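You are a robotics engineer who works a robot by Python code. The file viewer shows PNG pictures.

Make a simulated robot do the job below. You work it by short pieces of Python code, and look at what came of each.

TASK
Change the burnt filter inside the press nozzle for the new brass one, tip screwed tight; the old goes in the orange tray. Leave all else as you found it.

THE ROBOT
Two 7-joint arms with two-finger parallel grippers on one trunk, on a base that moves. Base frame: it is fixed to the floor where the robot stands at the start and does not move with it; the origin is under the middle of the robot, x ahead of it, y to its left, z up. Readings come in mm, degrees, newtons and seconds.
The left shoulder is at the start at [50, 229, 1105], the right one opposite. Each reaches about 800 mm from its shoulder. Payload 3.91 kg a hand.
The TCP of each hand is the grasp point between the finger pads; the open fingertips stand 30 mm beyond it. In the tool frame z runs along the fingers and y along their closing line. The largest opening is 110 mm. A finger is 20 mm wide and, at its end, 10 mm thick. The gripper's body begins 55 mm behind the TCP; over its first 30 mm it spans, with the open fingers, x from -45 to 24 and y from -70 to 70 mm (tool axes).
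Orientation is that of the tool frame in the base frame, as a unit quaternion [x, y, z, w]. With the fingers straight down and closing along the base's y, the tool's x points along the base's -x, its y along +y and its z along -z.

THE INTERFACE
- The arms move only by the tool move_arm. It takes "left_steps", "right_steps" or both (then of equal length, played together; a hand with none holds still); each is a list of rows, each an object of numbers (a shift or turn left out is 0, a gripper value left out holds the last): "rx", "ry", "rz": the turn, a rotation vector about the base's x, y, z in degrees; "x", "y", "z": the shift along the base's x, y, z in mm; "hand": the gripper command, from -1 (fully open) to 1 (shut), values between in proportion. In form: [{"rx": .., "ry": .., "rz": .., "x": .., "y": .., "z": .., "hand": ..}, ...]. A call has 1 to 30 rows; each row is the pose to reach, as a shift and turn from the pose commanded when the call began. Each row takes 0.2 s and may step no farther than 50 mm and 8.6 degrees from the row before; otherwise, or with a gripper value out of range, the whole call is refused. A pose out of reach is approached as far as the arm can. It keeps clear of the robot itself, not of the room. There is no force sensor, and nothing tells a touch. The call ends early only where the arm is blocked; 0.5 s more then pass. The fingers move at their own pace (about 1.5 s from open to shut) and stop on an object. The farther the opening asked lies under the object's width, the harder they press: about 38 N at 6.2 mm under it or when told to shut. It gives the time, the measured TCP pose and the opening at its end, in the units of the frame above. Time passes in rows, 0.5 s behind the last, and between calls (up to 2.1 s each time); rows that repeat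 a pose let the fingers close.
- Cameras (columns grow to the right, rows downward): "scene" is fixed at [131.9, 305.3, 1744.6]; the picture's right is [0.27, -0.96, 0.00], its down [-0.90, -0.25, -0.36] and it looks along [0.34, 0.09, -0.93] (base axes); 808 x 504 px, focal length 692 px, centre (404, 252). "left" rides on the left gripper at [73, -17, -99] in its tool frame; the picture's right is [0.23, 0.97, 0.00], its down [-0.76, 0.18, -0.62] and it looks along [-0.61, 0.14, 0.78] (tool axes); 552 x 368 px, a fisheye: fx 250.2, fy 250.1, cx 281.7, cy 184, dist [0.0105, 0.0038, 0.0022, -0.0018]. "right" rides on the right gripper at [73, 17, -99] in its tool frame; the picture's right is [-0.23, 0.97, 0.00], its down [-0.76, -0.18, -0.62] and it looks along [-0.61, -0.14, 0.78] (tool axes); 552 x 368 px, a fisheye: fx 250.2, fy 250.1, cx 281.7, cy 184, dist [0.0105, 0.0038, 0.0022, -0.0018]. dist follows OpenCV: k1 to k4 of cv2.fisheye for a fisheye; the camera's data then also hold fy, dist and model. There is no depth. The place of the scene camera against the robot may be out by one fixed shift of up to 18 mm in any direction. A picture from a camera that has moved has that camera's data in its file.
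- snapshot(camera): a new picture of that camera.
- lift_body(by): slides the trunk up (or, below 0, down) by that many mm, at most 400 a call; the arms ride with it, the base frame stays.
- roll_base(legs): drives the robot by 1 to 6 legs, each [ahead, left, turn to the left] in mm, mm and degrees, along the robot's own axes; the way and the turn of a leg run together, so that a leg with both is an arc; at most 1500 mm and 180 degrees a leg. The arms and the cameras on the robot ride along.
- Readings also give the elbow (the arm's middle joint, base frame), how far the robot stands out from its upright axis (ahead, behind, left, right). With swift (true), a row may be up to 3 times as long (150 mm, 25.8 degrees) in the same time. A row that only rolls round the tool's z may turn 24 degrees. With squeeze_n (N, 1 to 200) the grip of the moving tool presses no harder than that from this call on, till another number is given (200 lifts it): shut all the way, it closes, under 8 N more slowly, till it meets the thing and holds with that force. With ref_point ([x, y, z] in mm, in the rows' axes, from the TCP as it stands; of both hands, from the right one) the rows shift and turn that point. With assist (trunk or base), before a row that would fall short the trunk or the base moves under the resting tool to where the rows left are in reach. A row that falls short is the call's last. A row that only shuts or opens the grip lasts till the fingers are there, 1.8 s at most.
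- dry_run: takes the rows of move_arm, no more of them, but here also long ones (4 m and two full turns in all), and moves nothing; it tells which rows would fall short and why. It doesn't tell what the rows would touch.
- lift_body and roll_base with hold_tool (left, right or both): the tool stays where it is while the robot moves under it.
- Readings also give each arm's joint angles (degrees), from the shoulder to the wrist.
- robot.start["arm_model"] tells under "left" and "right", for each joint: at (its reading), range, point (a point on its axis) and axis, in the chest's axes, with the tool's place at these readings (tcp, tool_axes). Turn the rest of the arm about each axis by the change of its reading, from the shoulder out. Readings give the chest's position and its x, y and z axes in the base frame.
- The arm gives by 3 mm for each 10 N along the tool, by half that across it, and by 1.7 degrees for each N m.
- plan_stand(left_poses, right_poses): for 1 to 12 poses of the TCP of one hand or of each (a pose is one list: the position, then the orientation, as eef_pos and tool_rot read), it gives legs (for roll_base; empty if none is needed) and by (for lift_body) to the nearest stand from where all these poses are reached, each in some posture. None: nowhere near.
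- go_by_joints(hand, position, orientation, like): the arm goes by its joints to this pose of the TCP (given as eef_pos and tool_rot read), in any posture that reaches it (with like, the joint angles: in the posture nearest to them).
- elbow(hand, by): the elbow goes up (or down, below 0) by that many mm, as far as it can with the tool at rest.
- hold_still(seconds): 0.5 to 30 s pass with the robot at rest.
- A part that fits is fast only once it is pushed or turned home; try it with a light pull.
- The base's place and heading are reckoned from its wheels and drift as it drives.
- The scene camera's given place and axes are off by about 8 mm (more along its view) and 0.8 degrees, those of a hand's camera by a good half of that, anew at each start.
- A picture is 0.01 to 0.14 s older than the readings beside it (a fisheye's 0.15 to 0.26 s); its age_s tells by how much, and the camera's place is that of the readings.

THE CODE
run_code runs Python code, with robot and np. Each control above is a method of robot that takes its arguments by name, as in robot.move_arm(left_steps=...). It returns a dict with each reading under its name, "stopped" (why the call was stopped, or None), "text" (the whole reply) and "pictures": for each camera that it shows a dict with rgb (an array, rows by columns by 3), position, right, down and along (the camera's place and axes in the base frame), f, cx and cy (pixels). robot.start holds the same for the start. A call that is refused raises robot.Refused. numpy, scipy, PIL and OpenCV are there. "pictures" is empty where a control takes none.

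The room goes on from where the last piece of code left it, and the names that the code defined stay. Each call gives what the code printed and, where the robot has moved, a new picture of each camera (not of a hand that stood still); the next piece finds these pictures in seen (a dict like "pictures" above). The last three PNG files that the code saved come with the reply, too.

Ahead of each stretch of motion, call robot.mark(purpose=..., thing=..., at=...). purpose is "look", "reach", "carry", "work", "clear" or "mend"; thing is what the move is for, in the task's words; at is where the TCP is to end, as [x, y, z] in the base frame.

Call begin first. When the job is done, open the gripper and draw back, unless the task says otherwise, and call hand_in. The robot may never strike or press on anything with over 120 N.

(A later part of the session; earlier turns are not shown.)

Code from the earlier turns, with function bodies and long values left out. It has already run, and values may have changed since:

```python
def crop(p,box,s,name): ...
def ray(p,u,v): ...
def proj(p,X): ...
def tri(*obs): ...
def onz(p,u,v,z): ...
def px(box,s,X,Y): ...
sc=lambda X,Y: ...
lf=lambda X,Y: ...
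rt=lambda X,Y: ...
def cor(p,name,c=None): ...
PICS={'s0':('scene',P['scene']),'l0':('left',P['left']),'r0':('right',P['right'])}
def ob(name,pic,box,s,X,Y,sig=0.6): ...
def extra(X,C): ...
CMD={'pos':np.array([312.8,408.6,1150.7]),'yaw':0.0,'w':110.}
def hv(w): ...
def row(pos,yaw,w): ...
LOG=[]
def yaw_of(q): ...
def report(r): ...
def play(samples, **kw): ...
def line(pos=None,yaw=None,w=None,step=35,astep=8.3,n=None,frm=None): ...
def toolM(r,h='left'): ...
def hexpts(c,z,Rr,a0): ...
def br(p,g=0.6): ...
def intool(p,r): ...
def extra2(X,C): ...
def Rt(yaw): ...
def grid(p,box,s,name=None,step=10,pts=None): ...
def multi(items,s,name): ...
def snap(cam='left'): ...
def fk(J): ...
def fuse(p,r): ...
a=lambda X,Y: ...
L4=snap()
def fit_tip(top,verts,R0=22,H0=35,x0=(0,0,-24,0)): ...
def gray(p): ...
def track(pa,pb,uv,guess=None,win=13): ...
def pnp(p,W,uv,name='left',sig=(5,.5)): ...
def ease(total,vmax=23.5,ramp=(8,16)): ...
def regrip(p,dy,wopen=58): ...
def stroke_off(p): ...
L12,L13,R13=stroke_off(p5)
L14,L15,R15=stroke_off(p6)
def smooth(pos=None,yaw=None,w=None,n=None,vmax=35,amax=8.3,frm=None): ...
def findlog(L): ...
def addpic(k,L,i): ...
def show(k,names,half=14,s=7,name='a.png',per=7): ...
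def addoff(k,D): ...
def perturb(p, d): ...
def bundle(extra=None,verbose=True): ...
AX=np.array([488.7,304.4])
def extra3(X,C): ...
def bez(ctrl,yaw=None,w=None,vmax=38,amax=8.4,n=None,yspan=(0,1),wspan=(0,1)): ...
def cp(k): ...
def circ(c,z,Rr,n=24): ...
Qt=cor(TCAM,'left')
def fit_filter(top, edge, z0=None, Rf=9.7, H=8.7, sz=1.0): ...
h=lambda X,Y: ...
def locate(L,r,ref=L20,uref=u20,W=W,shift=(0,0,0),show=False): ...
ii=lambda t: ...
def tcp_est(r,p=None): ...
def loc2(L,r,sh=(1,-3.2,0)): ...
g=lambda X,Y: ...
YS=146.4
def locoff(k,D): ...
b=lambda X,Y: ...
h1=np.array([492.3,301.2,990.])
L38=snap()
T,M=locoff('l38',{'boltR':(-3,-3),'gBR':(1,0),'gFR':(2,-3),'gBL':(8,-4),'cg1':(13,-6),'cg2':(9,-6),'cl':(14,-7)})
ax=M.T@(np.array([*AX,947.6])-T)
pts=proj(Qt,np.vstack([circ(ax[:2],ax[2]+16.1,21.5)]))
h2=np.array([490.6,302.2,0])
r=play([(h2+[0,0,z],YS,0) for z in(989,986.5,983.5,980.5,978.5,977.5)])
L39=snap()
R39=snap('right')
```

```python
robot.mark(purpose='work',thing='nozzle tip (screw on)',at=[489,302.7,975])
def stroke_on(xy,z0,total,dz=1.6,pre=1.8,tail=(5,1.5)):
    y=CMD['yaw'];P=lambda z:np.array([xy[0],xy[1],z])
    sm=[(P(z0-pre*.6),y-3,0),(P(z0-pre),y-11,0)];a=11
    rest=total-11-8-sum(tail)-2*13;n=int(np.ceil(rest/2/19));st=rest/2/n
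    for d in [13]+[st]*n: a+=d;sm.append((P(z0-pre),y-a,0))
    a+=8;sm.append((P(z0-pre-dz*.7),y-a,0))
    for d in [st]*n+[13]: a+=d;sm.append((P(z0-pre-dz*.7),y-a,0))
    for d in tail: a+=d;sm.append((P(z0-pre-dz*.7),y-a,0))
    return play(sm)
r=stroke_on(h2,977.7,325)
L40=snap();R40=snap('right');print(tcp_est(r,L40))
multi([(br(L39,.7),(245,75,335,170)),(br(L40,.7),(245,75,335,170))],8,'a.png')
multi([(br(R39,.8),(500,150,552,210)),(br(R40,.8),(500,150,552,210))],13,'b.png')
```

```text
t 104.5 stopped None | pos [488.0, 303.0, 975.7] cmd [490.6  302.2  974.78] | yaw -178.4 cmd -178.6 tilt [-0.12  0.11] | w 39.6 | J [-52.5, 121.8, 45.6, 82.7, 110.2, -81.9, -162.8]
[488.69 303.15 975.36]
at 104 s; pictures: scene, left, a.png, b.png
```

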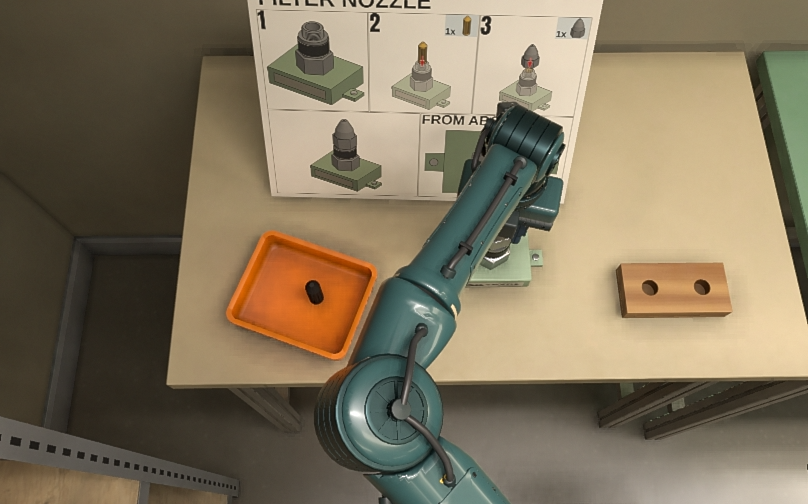

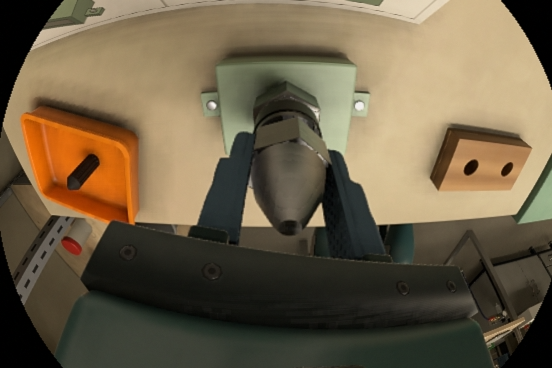

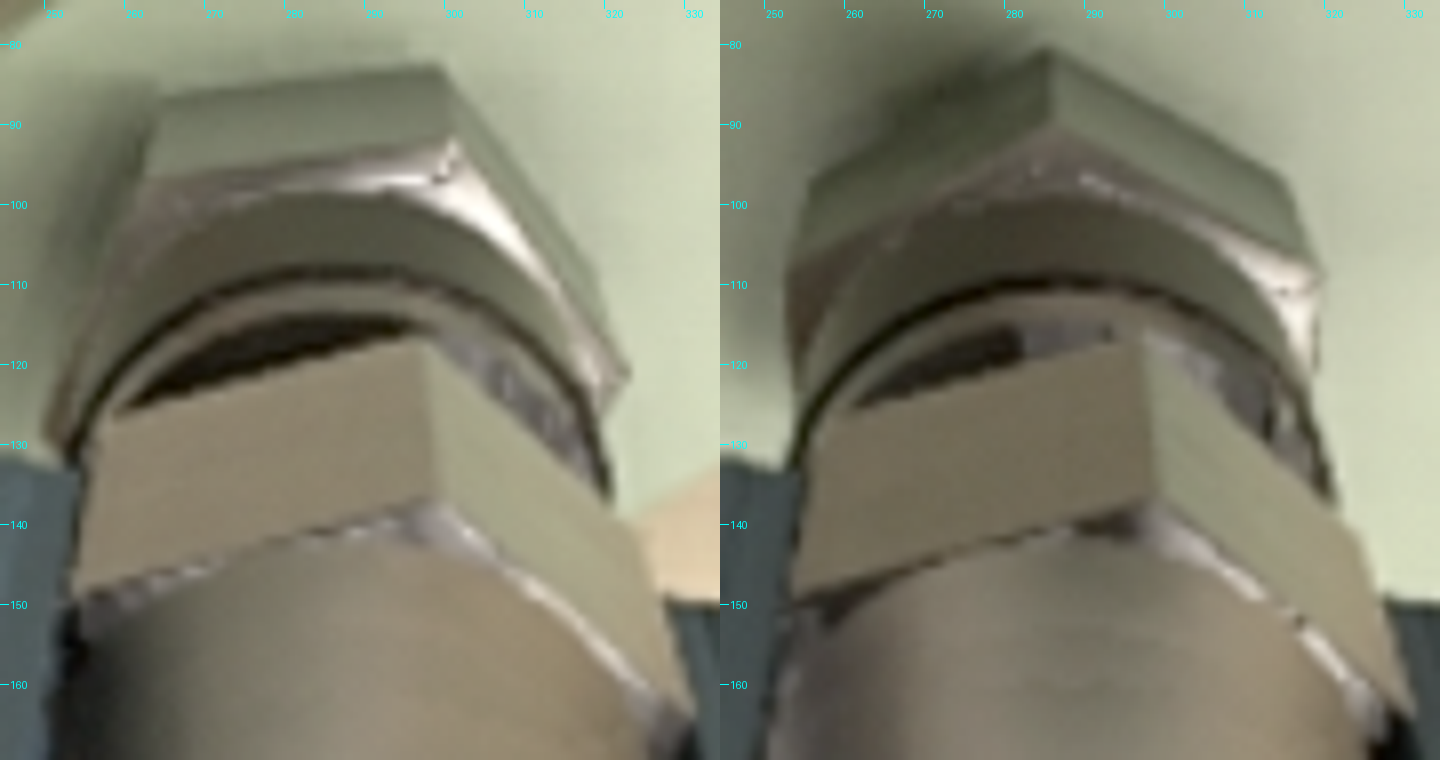

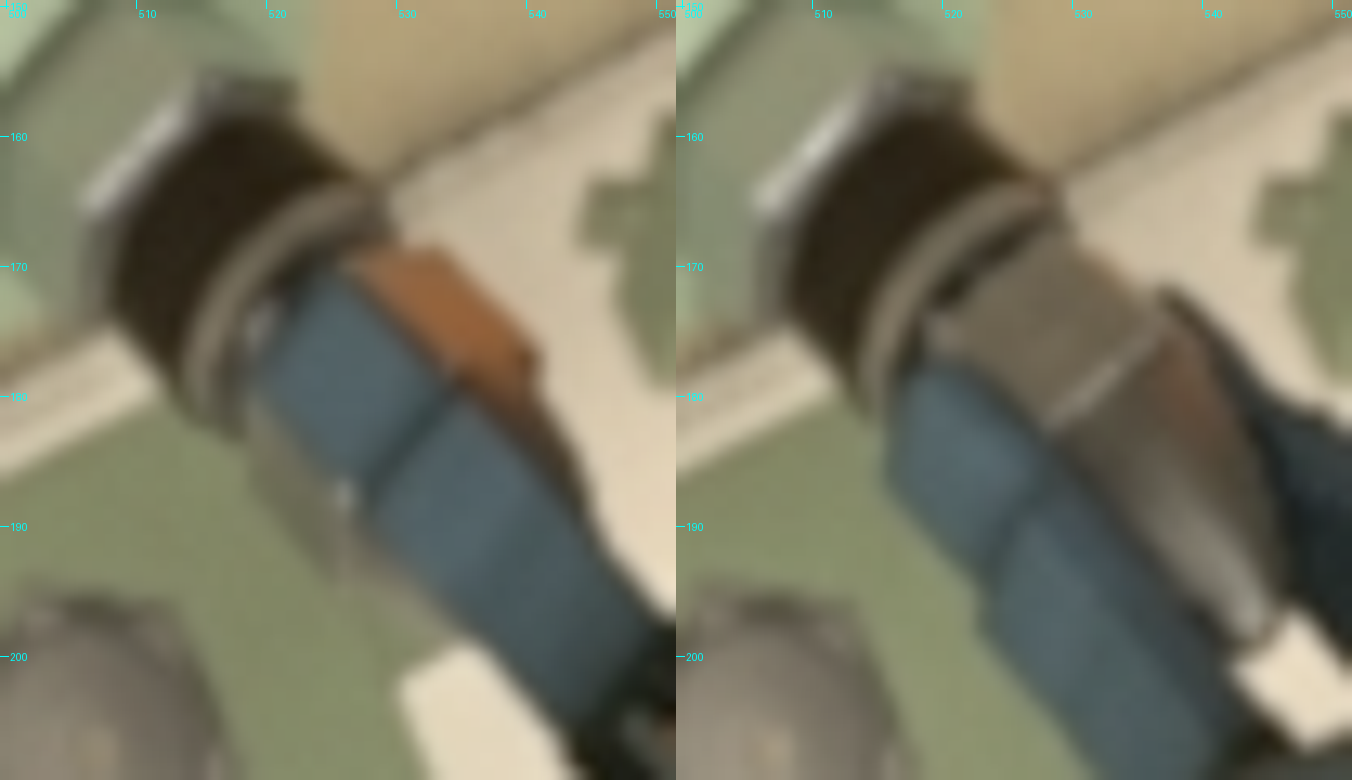

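```python
XY=np.array([490.3,302.4]);zc=976.0
def cycle(zc,total=300,**k):
    r=regrip(np.array([*XY,zc]),300);La=snap();print(tcp_est(r,La))
    assert 38.5<r['left_width']<40.5
    r=stroke_on(XY,zc,total,pre=0.8,**k);Lb=snap();print(tcp_est(r,Lb))
    return La,Lb,snap('right')
L41,L42,R42=cycle(zc)
multi([(br(L40,.7),(245,75,335,245)),(br(L42,.7),(245,75,335,245))],7,'a.png')
multi([(br(R40,.8),(500,150,552,210)),(br(R42,.8),(500,150,552,210))],13,'b.png')
```

```text
t 109.1 stopped None | pos [487.5, 303.9, 975.1] cmd [490.3 302.4 976. ] | yaw 121.8 cmd 121.4 tilt [ 0.04 -0.16] | w 39.6 | J [-39.7, 134.3, 17.8, 83.0, 129.3, -68.1, 129.5]
[488.45 303.86 974.92]
t 113.6 stopped None | pos [489.4, 302.2, 973.2] cmd [490.3  302.4  974.08] | yaw -178.3 cmd -178.6 tilt [0.23 0.  ] | w 39.6 | J [-53.0, 121.1, 46.4, 83.3, 109.4, -81.8, -162.5]
[488.69 303.01 972.57]
at 114 s; pictures: scene, a.png, b.png
```

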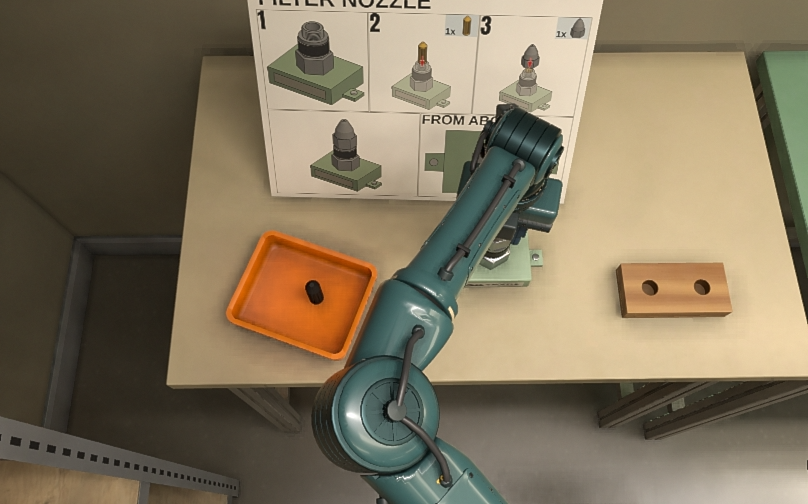

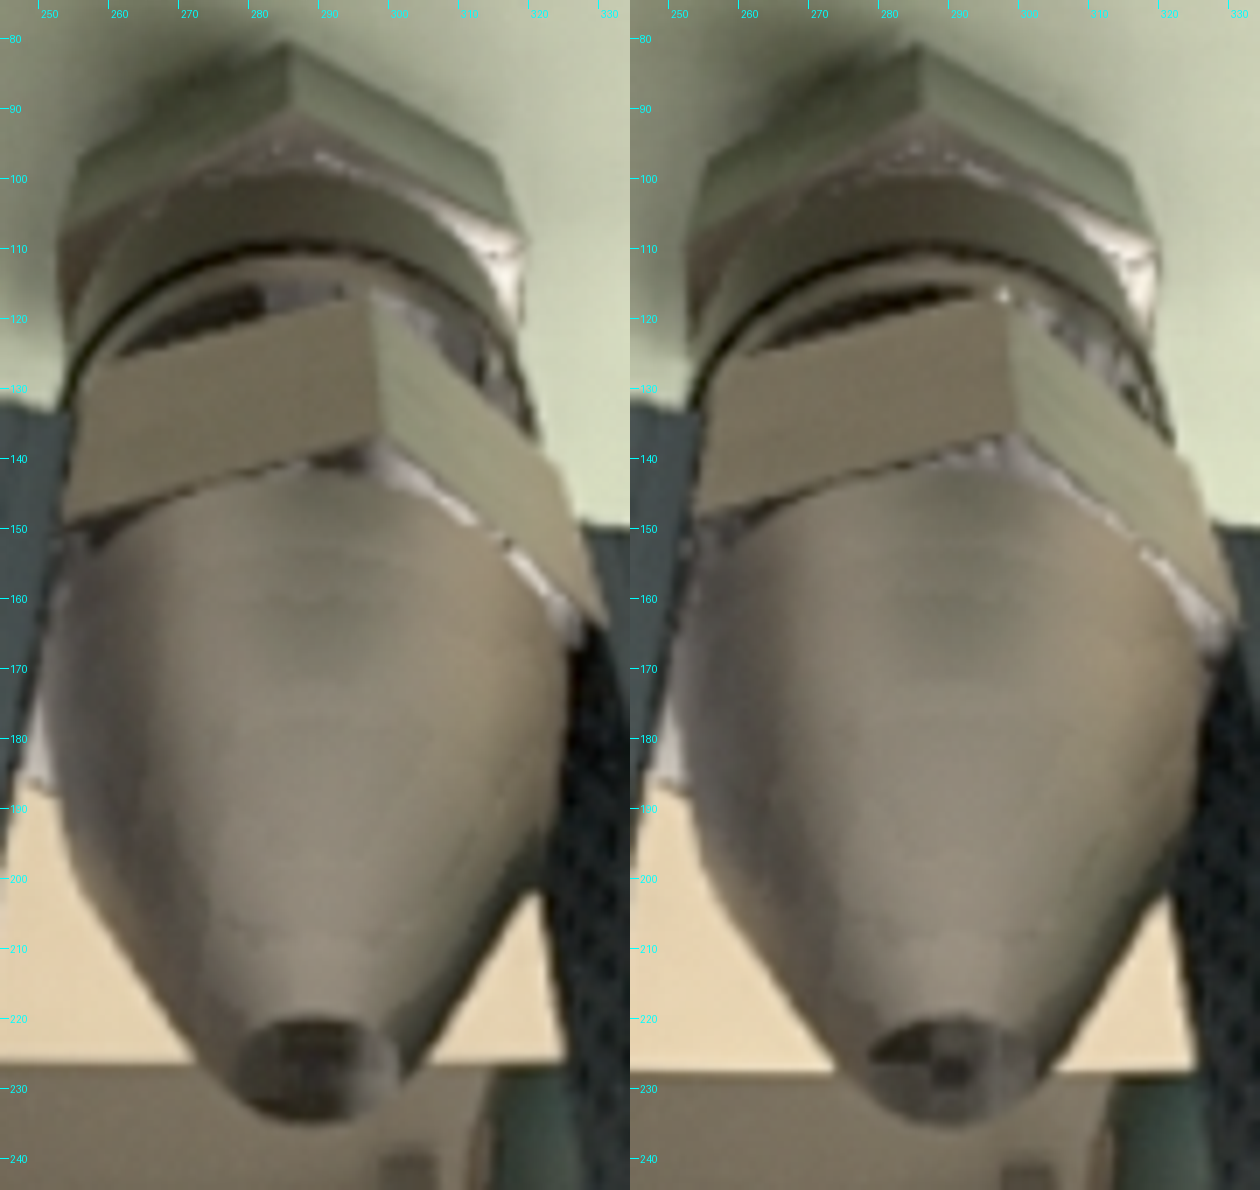

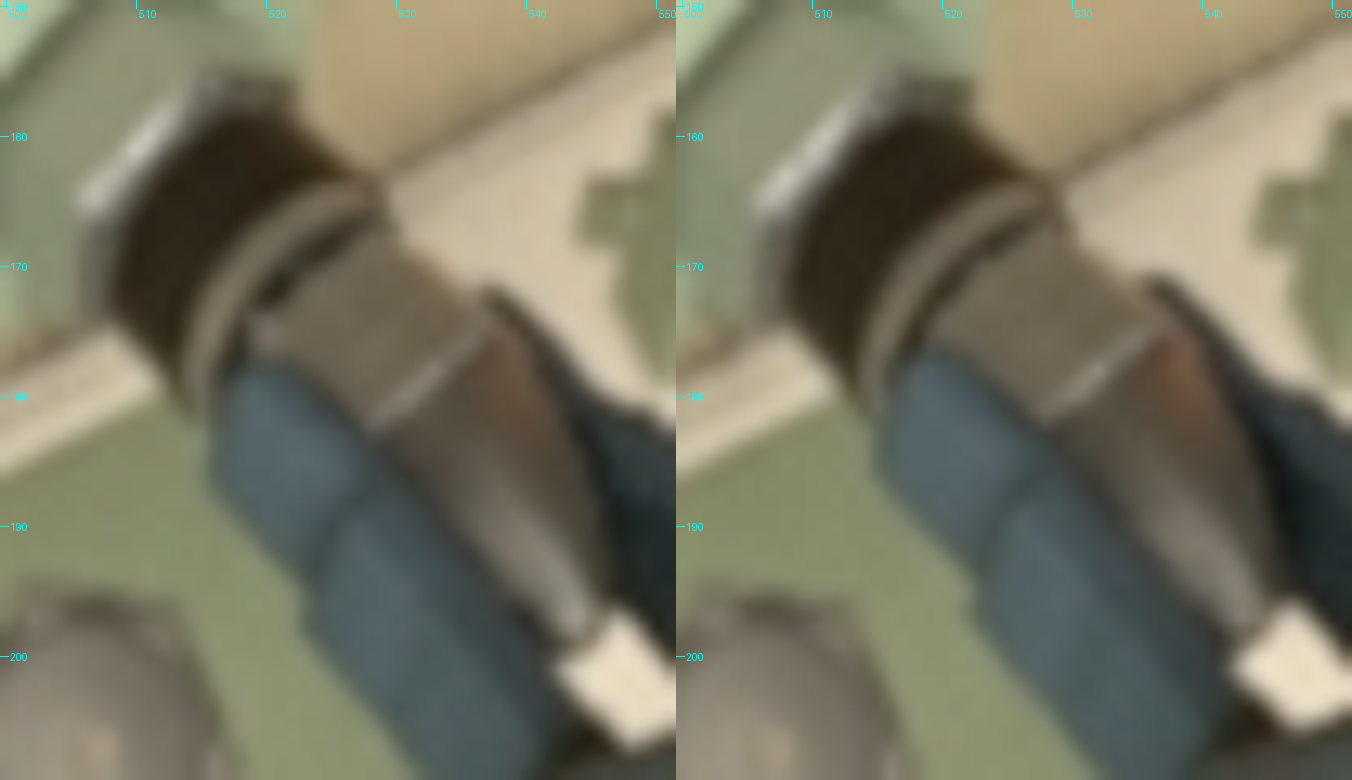

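```python
L43,L44,R44=cycle(974.0)
assert abs(LOG[-1][1]['left_width']-39.6)<.5 and abs(yaw_of(LOG[-1][1]['left_tool_rot'])+178.4)<1
L45,L46,R46=cycle(972.2)
multi([(br(L44,.7),(245,75,335,245)),(br(L46,.7),(245,75,335,245))],7,'a.png')
multi([(br(R44,.8),(500,150,552,210)),(br(R46,.8),(500,150,552,210))],13,'b.png')
```

```text
t 118.2 stopped None | pos [488.5, 302.5, 971.0] cmd [490.3 302.4 974. ] | yaw 121.8 cmd 121.4 tilt [ 0.26 -0.01] | w 39.6 | J [-39.9, 134.3, 17.7, 83.3, 129.1, -67.5, 129.7]
[489.02 302.7  970.84]
t 122.7 stopped None | pos [489.2, 302.1, 969.7] cmd [490.3  302.4  972.08] | yaw -178.6 cmd -178.6 tilt [0.11 0.23] | w 39.6 | J [-53.4, 121.2, 46.3, 83.4, 109.1, -81.4, -162.5]
[489.33 302.77 969.32]
t 127.6 stopped None | pos [487.7, 304.3, 970.7] cmd [490.3 302.4 972.2] | yaw 121.8 cmd 121.4 tilt [ 0.1  -0.06] | w 39.6 | J [-40.4, 133.8, 18.5, 83.2, 128.4, -68.0, 130.0]
[488.25 303.8  969.9 ]
t 132.1 stopped None | pos [487.9, 302.6, 969.2] cmd [490.3  302.4  970.28] | yaw -178.3 cmd -178.6 tilt [-0.    0.11] | w 39.6 | J [-53.7, 121.1, 46.6, 83.2, 109.3, -81.5, -162.4]
[488.11 302.86 968.77]
at 132 s; pictures: scene, left, a.png, b.png
```

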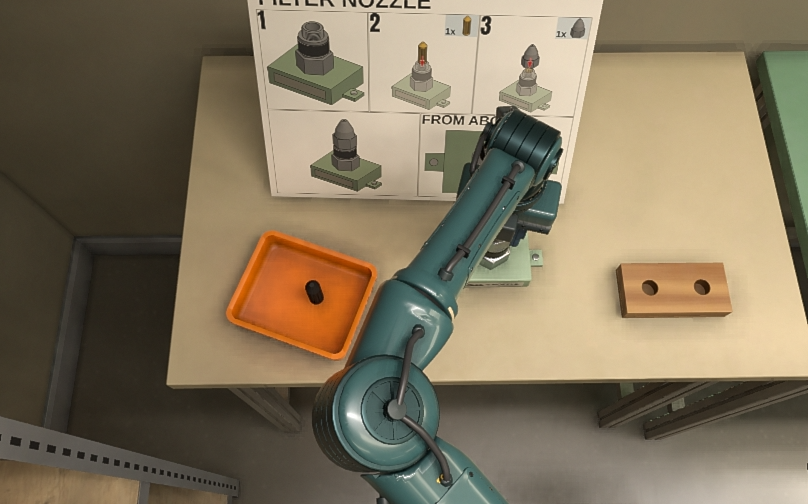

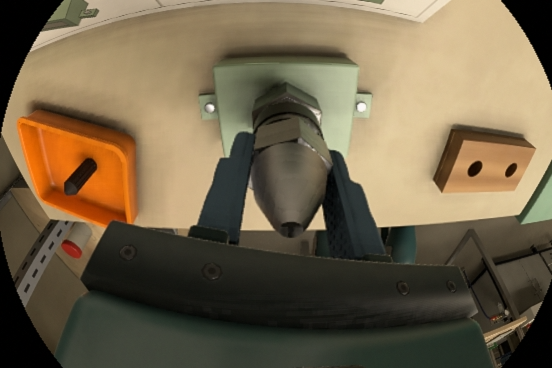

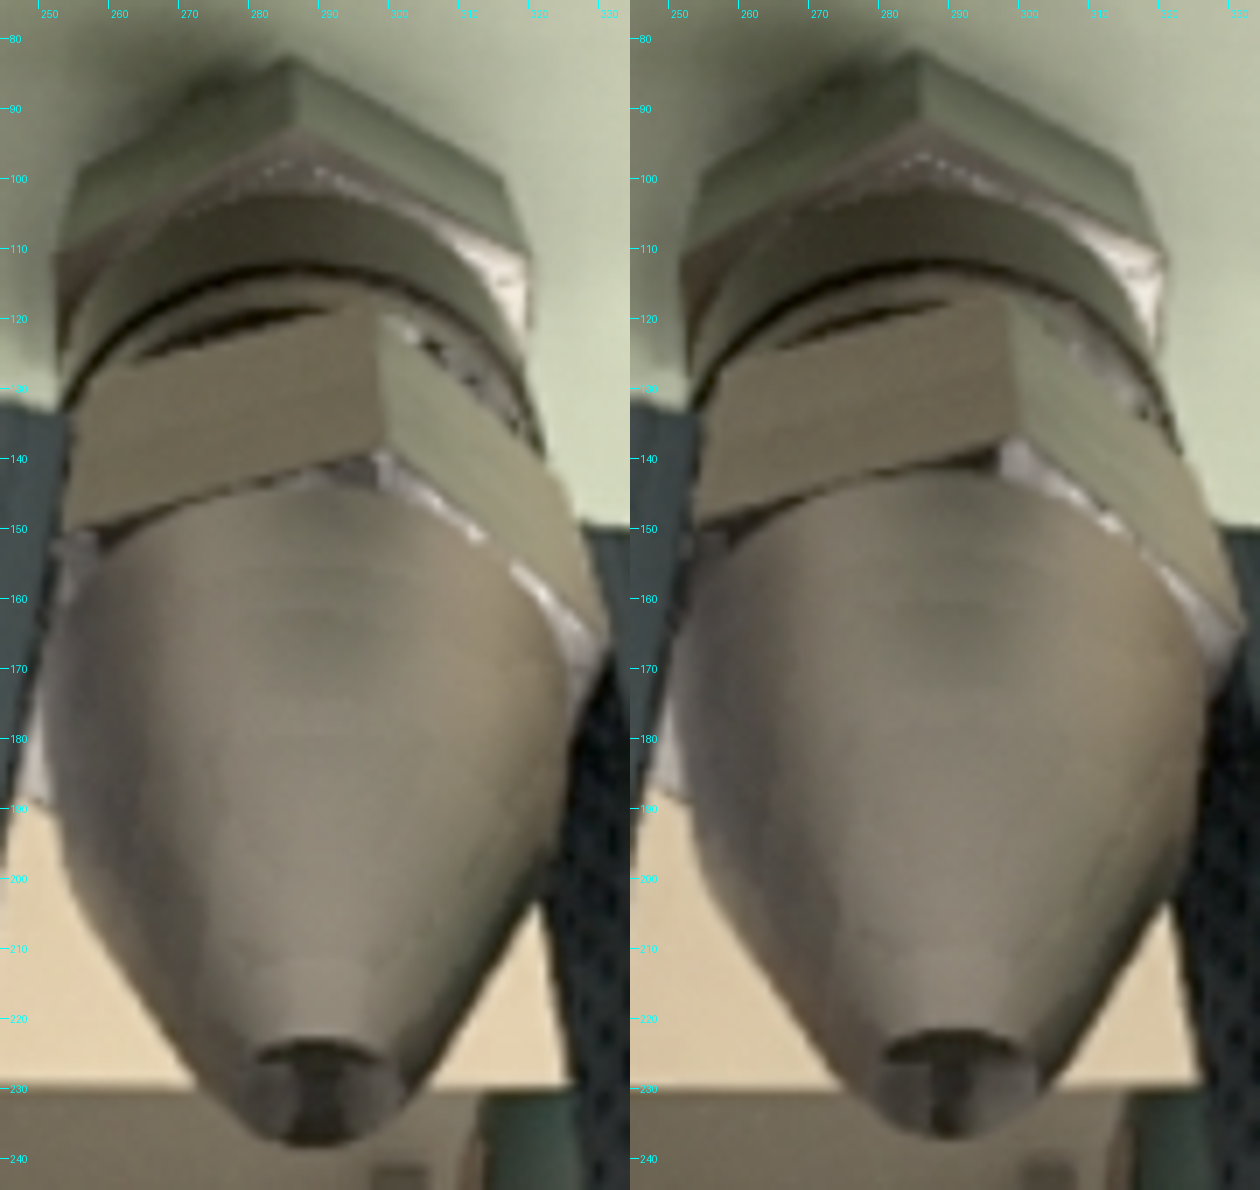

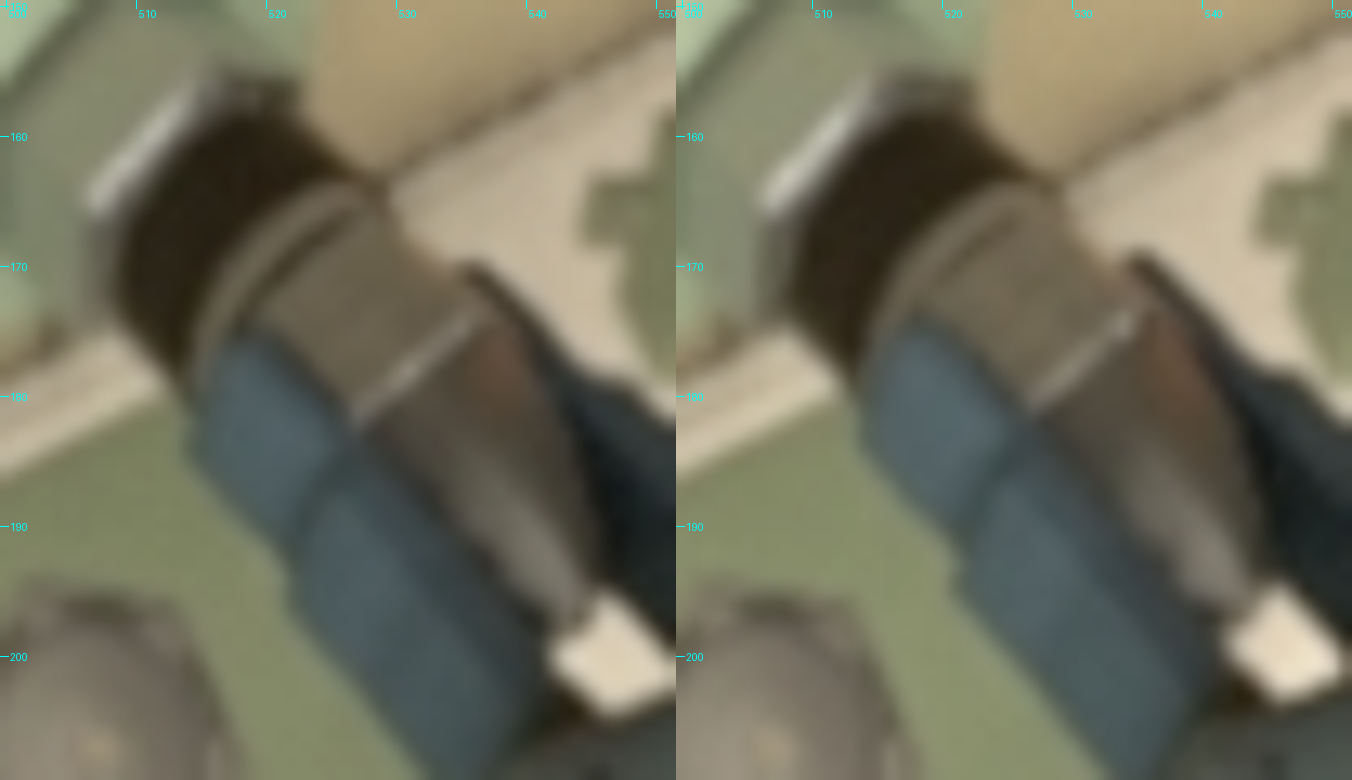

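```python
r=regrip(np.array([*XY,970.0]),300);L47=snap();print(tcp_est(r,L47))
assert 38.5<r['left_width']<40.5
y=CMD['yaw'];P=lambda z:np.array([*XY,z])
sm=[(P(969.5),y-3,0),(P(969.0),y-11,0)]+[(P(969.0),y-11-t,0) for t in np.cumsum([14]+[18]*8+[14,9,6,2])]
r=play(sm);L48=snap();print(tcp_est(r,L48),'total',1225+y-CMD['yaw'])
multi([(br(L4,.7),(245,75,335,245)),(br(L48,.7),(245,75,335,245))],7,'a.png')
```

```text
t 137.1 stopped None | pos [489.1, 303.2, 968.0] cmd [490.3 302.4 970. ] | yaw 121.9 cmd 121.4 tilt [ 0. -0.] | w 39.6 | J [-40.3, 134.3, 17.6, 83.3, 129.1, -67.3, 129.6]
[488.79 303.55 967.4 ]
t 140.4 stopped None | pos [489.4, 302.2, 966.6] cmd [490.3 302.4 969. ] | yaw -78.1 cmd -78.6 tilt [0. 0.] | w 39.6 | J [-51.3, 122.6, 41.9, 83.3, 111.6, -79.1, -62.8]
[489.12 302.24 966.48] total 1425.0
at 140 s; pictures: scene, left, a.png
```

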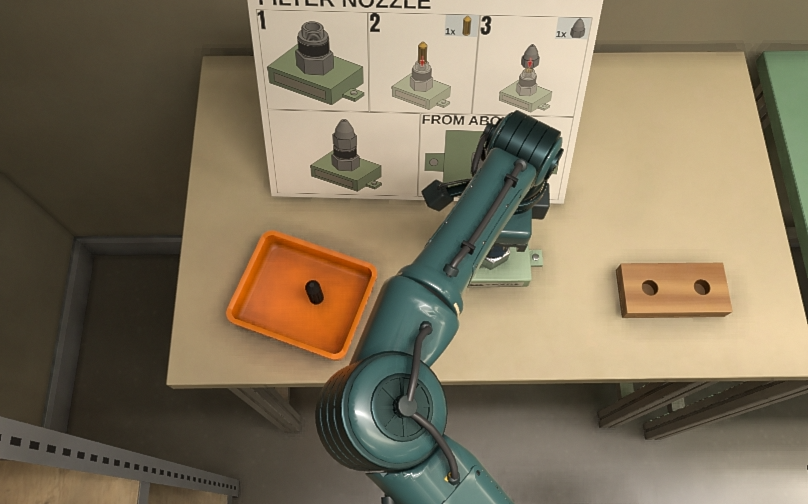

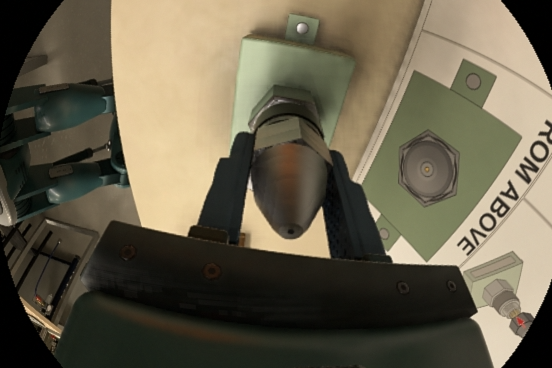

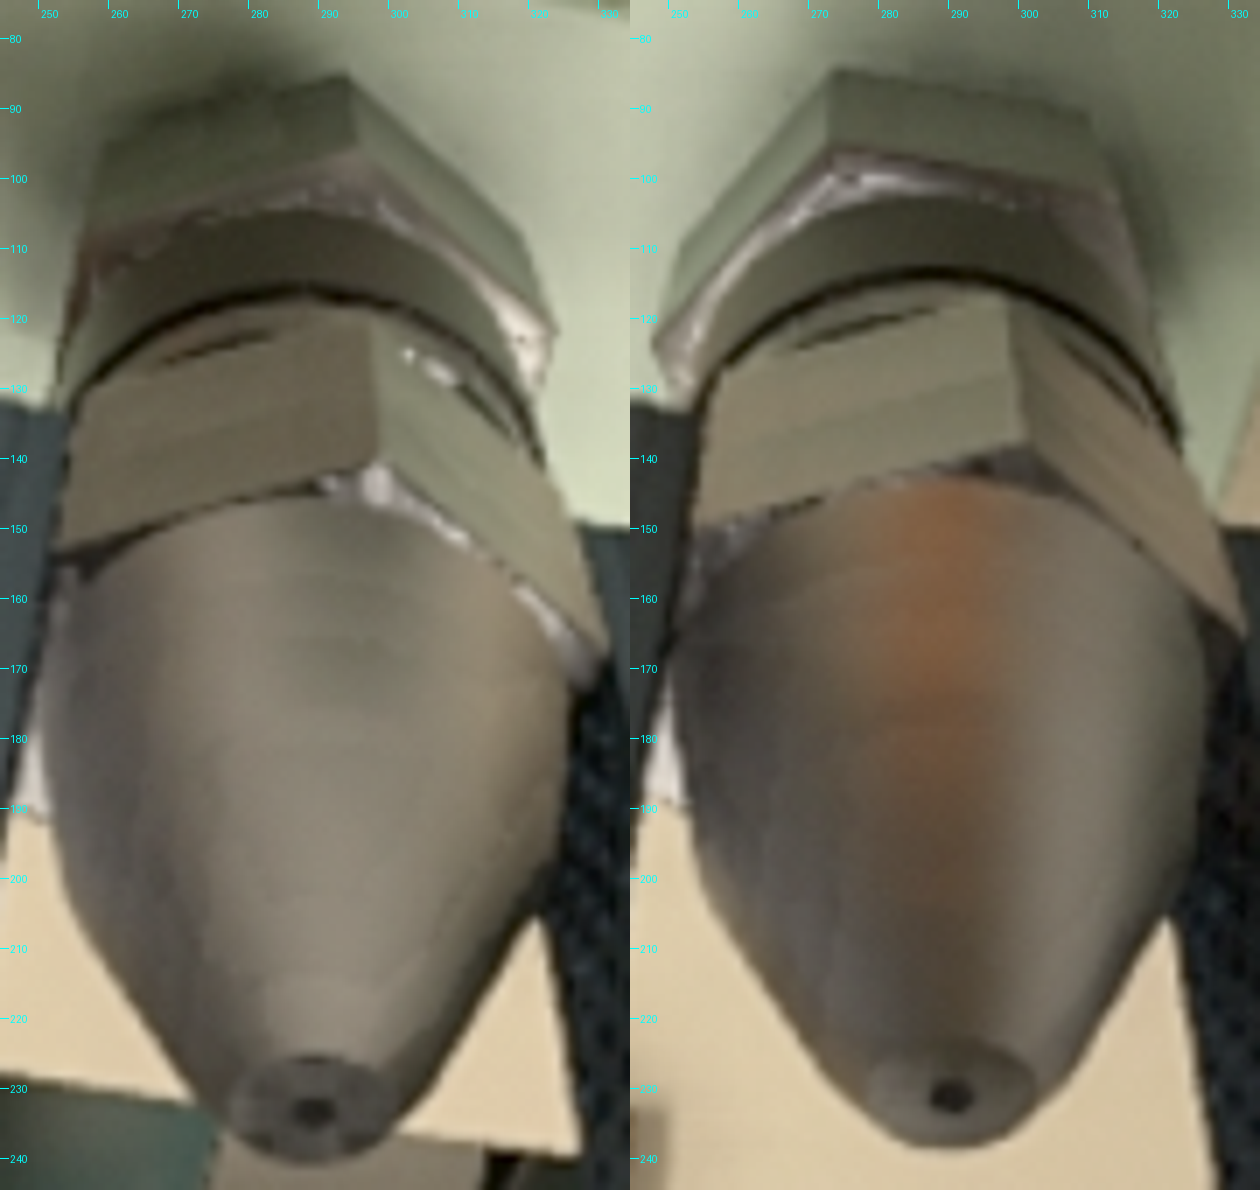

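```python
def lag(r): 
    y=yaw_of(r['left_tool_rot']);y+=360*round((CMD['yaw']-y)/360);return y-CMD['yaw']
robot.mark(purpose='work',thing='nozzle tip (tighten)',at=[489,302.5,966])
for i in range(6):
    y=CMD['yaw']
    if y-16<-181: break
    r=play([(P(968.6),y-t,0) for t in(6,12,16)])
    if lag(r)>1.0 or r['left_width']>39.9 or r['stopped']: break
L49=snap();print('total',1225+121.4-CMD['yaw'])
multi([(br(L48,.7),(245,75,335,245)),(br(L49,.7),(245,75,335,245))],7,'a.png')
```

```text
t 141.5 stopped None | pos [489.2, 302.2, 966.5] cmd [490.3 302.4 968.6] | yaw -93.8 cmd -94.6 tilt [0. 0.] | w 39.6 | J [-52.0, 122.2, 43.1, 83.4, 111.0, -79.6, -78.3]
t 142.7 stopped None | pos [487.2, 299.9, 966.4] cmd [490.3 302.4 968.6] | yaw -108.4 cmd -110.6 tilt [-0.3  -0.36] | w 43.8 | J [-52.6, 121.9, 44.1, 83.4, 110.9, -80.1, -92.7]
total 1457.0
at 143 s; pictures: scene, left, a.png
```

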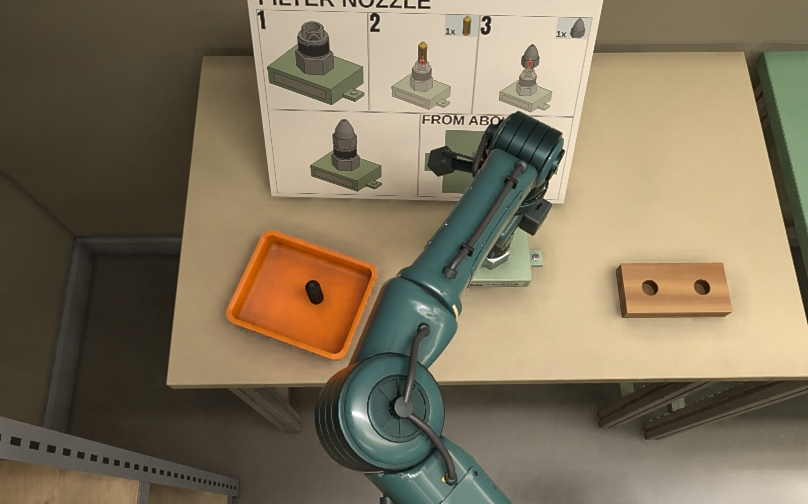

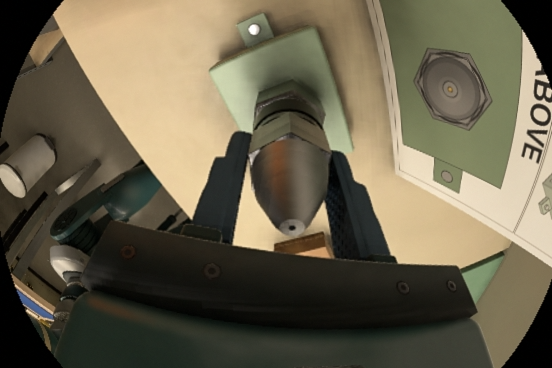

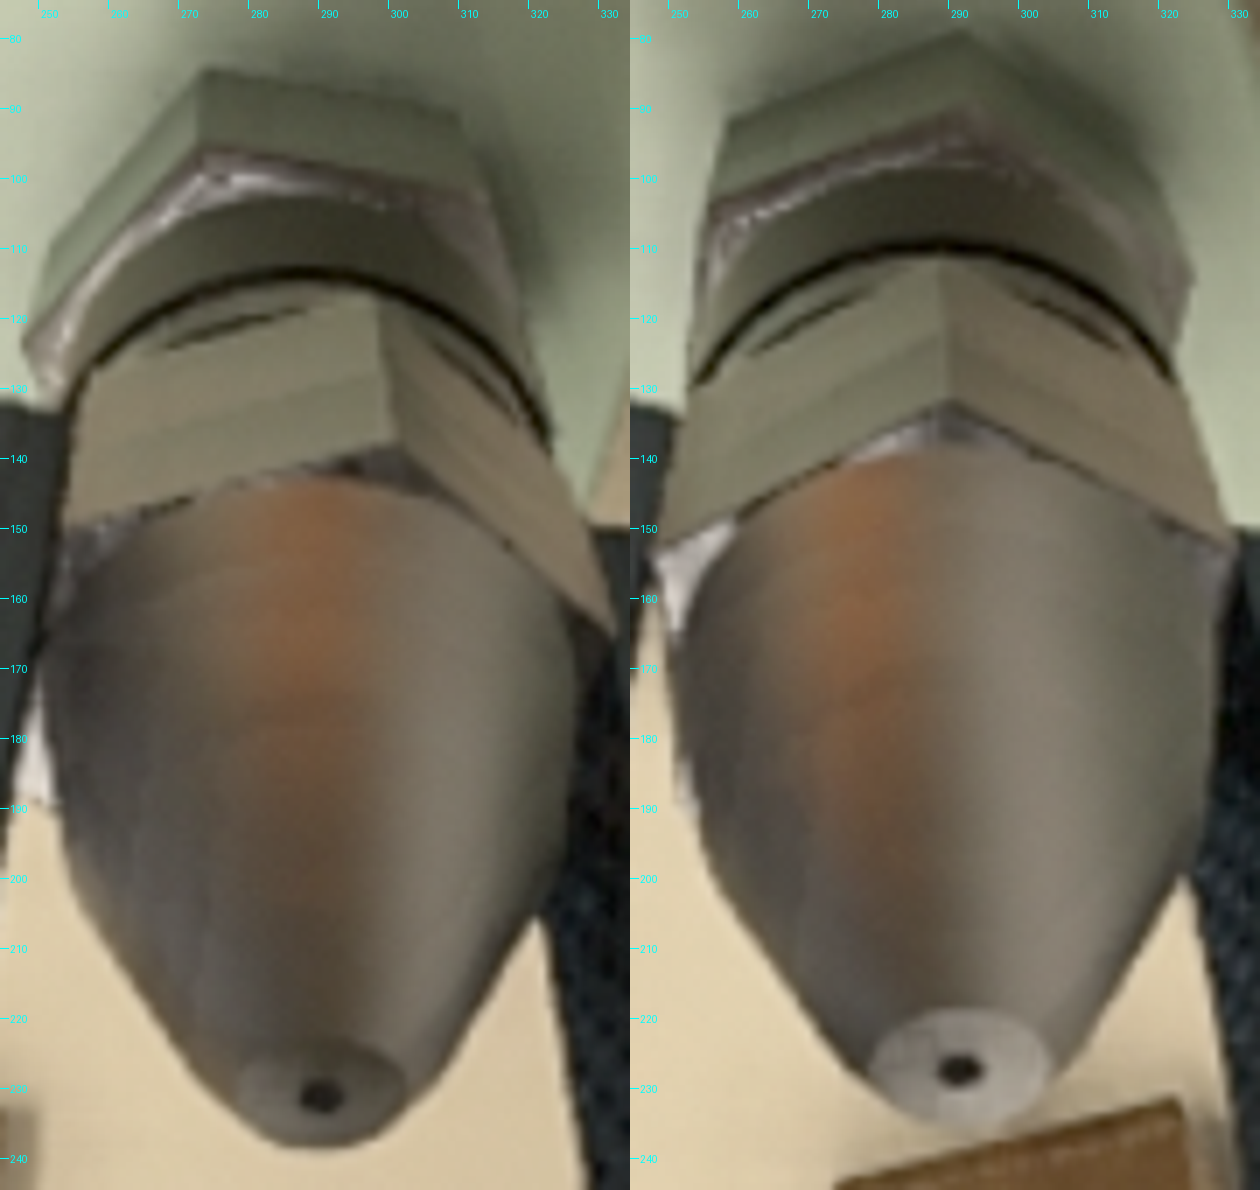

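```python
robot.mark(purpose='clear',thing='nozzle tip',at=[340,350,1110])
y=CMD['yaw'];p=CMD['pos'].copy()
r=play([(p,y,68)])
sm=bez([[p[0],p[1],1050],[p[0]-10,p[1]+5,1105],[340,350,1110]],-75,110,yspan=(.3,1),wspan=(.2,.9))
for s in sm: print(np.round(s[0]),round(s[1]),end=' | ')
d=robot.dry_run(left_steps=[row(*s) for s in sm])['text'];print(d)
assert 'every row' in d
r=play(sm)
Sf=snap('scene');Rf=snap('right')
S0=PICS['s0'][1]
multi([(S0,(455,200,535,290)),(Sf,(455,200,535,290))],9,'a.png')
print(track(S0,Sf,[(500.4,216.1),(535,256.7),(703,286.6),(618,264)],win=9))
grid(br(Rf,.8),(490,140,552,215),13,'b.png')
```

```text
t 143.5 stopped None | pos [488.7, 304.7, 966.3] cmd [490.3 302.4 968.6] | yaw -110.4 cmd -110.6 tilt [-0.48  0.09] | w 67.7 | J [-52.7, 122.0, 44.1, 82.9, 110.5, -80.5, -95.0]
[490. 302. 976.] -111 | [490. 303. 994.] -111 | [ 487.  304. 1022.] -111 | [ 477.  307. 1054.] -107 | [ 454.  315. 1081.] -102 | [ 422.  325. 1097.] -96 | [ 391.  334. 1105.] -90 | [ 365.  342. 1108.] -84 | [ 347.  348. 1110.] -79 | [ 340.  350. 1110.] -75 | every row is in reach
t 146.0 stopped None | pos [337.1, 348.1, 1109.2] cmd [ 340.  350. 1110.] | yaw -74.7 cmd -75.0 tilt [ 0.02 -0.16] | w 109.9 | J [-9.1, 99.0, 37.5, 100.8, 105.4, -115.5, -56.8]
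[[503.97 152.86]
 [534.97 256.69]
 [703.22 286.71]
 [618.15 263.93]]
at 146 s; pictures: scene, left, a.png, b.png
```

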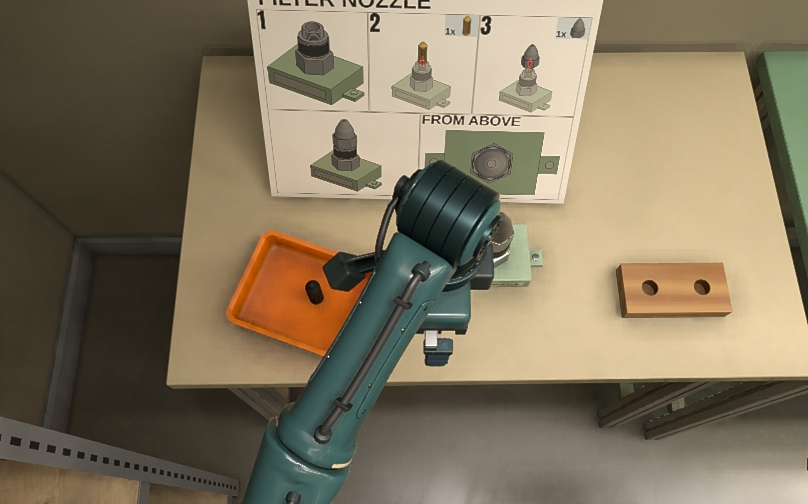

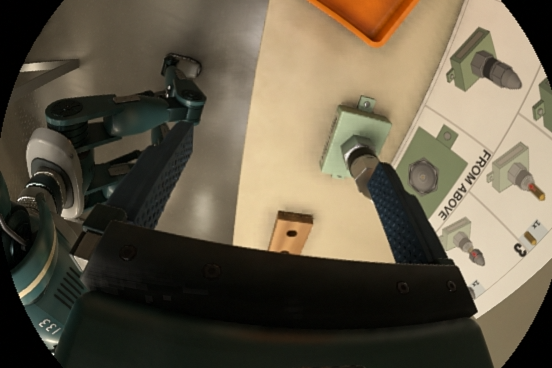

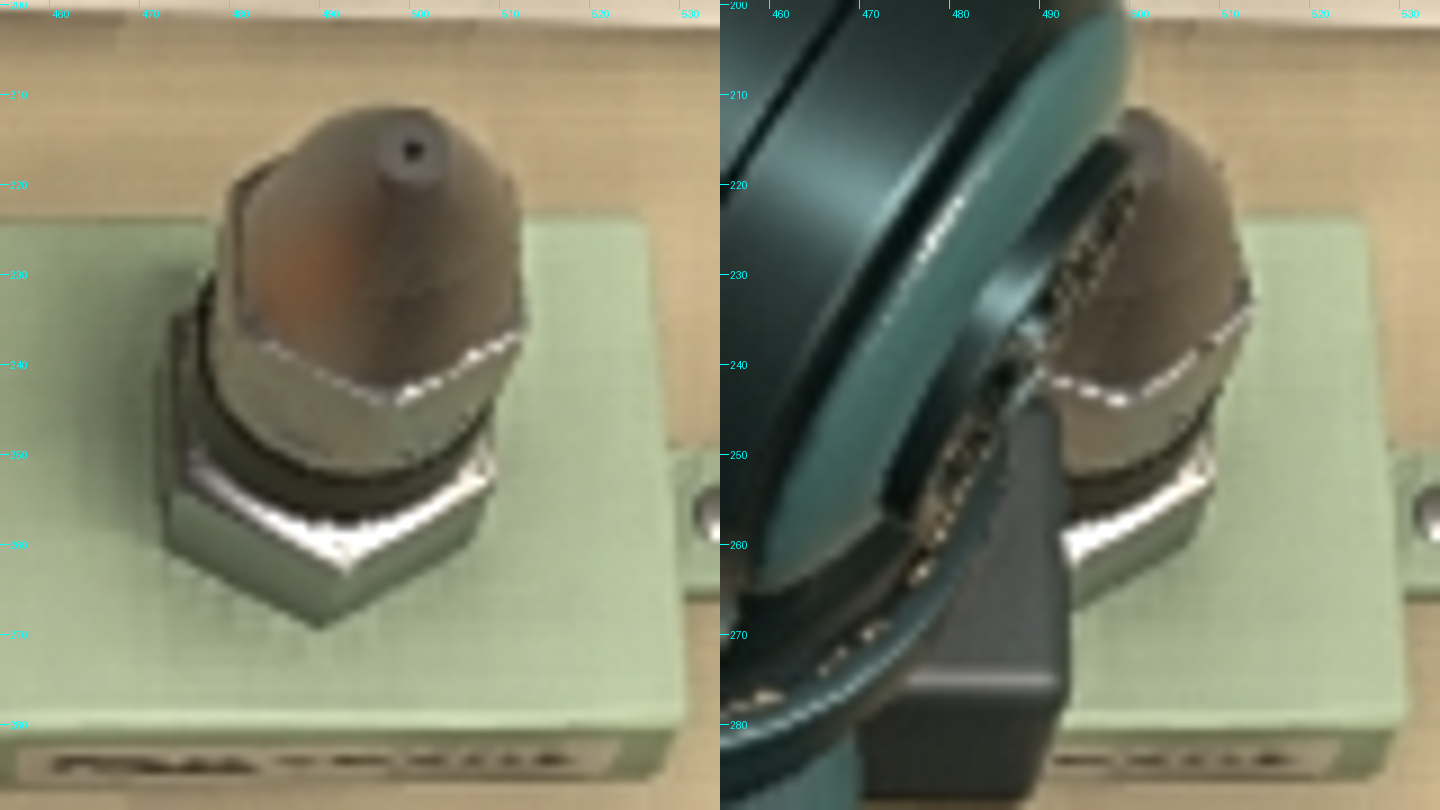

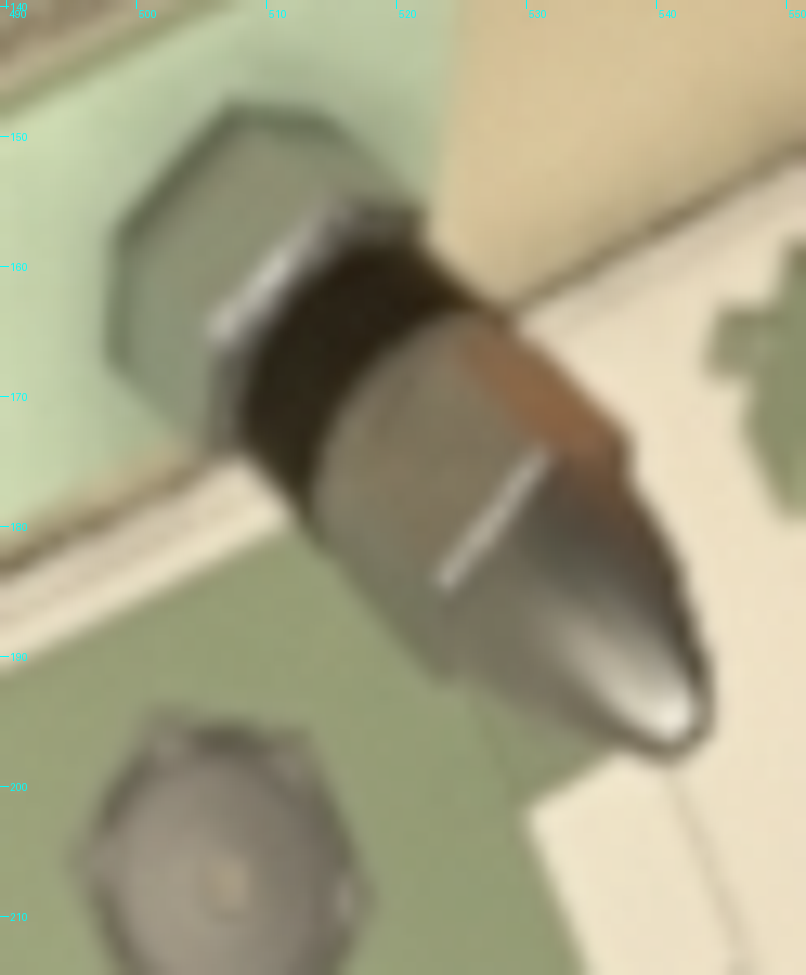

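Request:
hand_in()

```text
Handed in.
```

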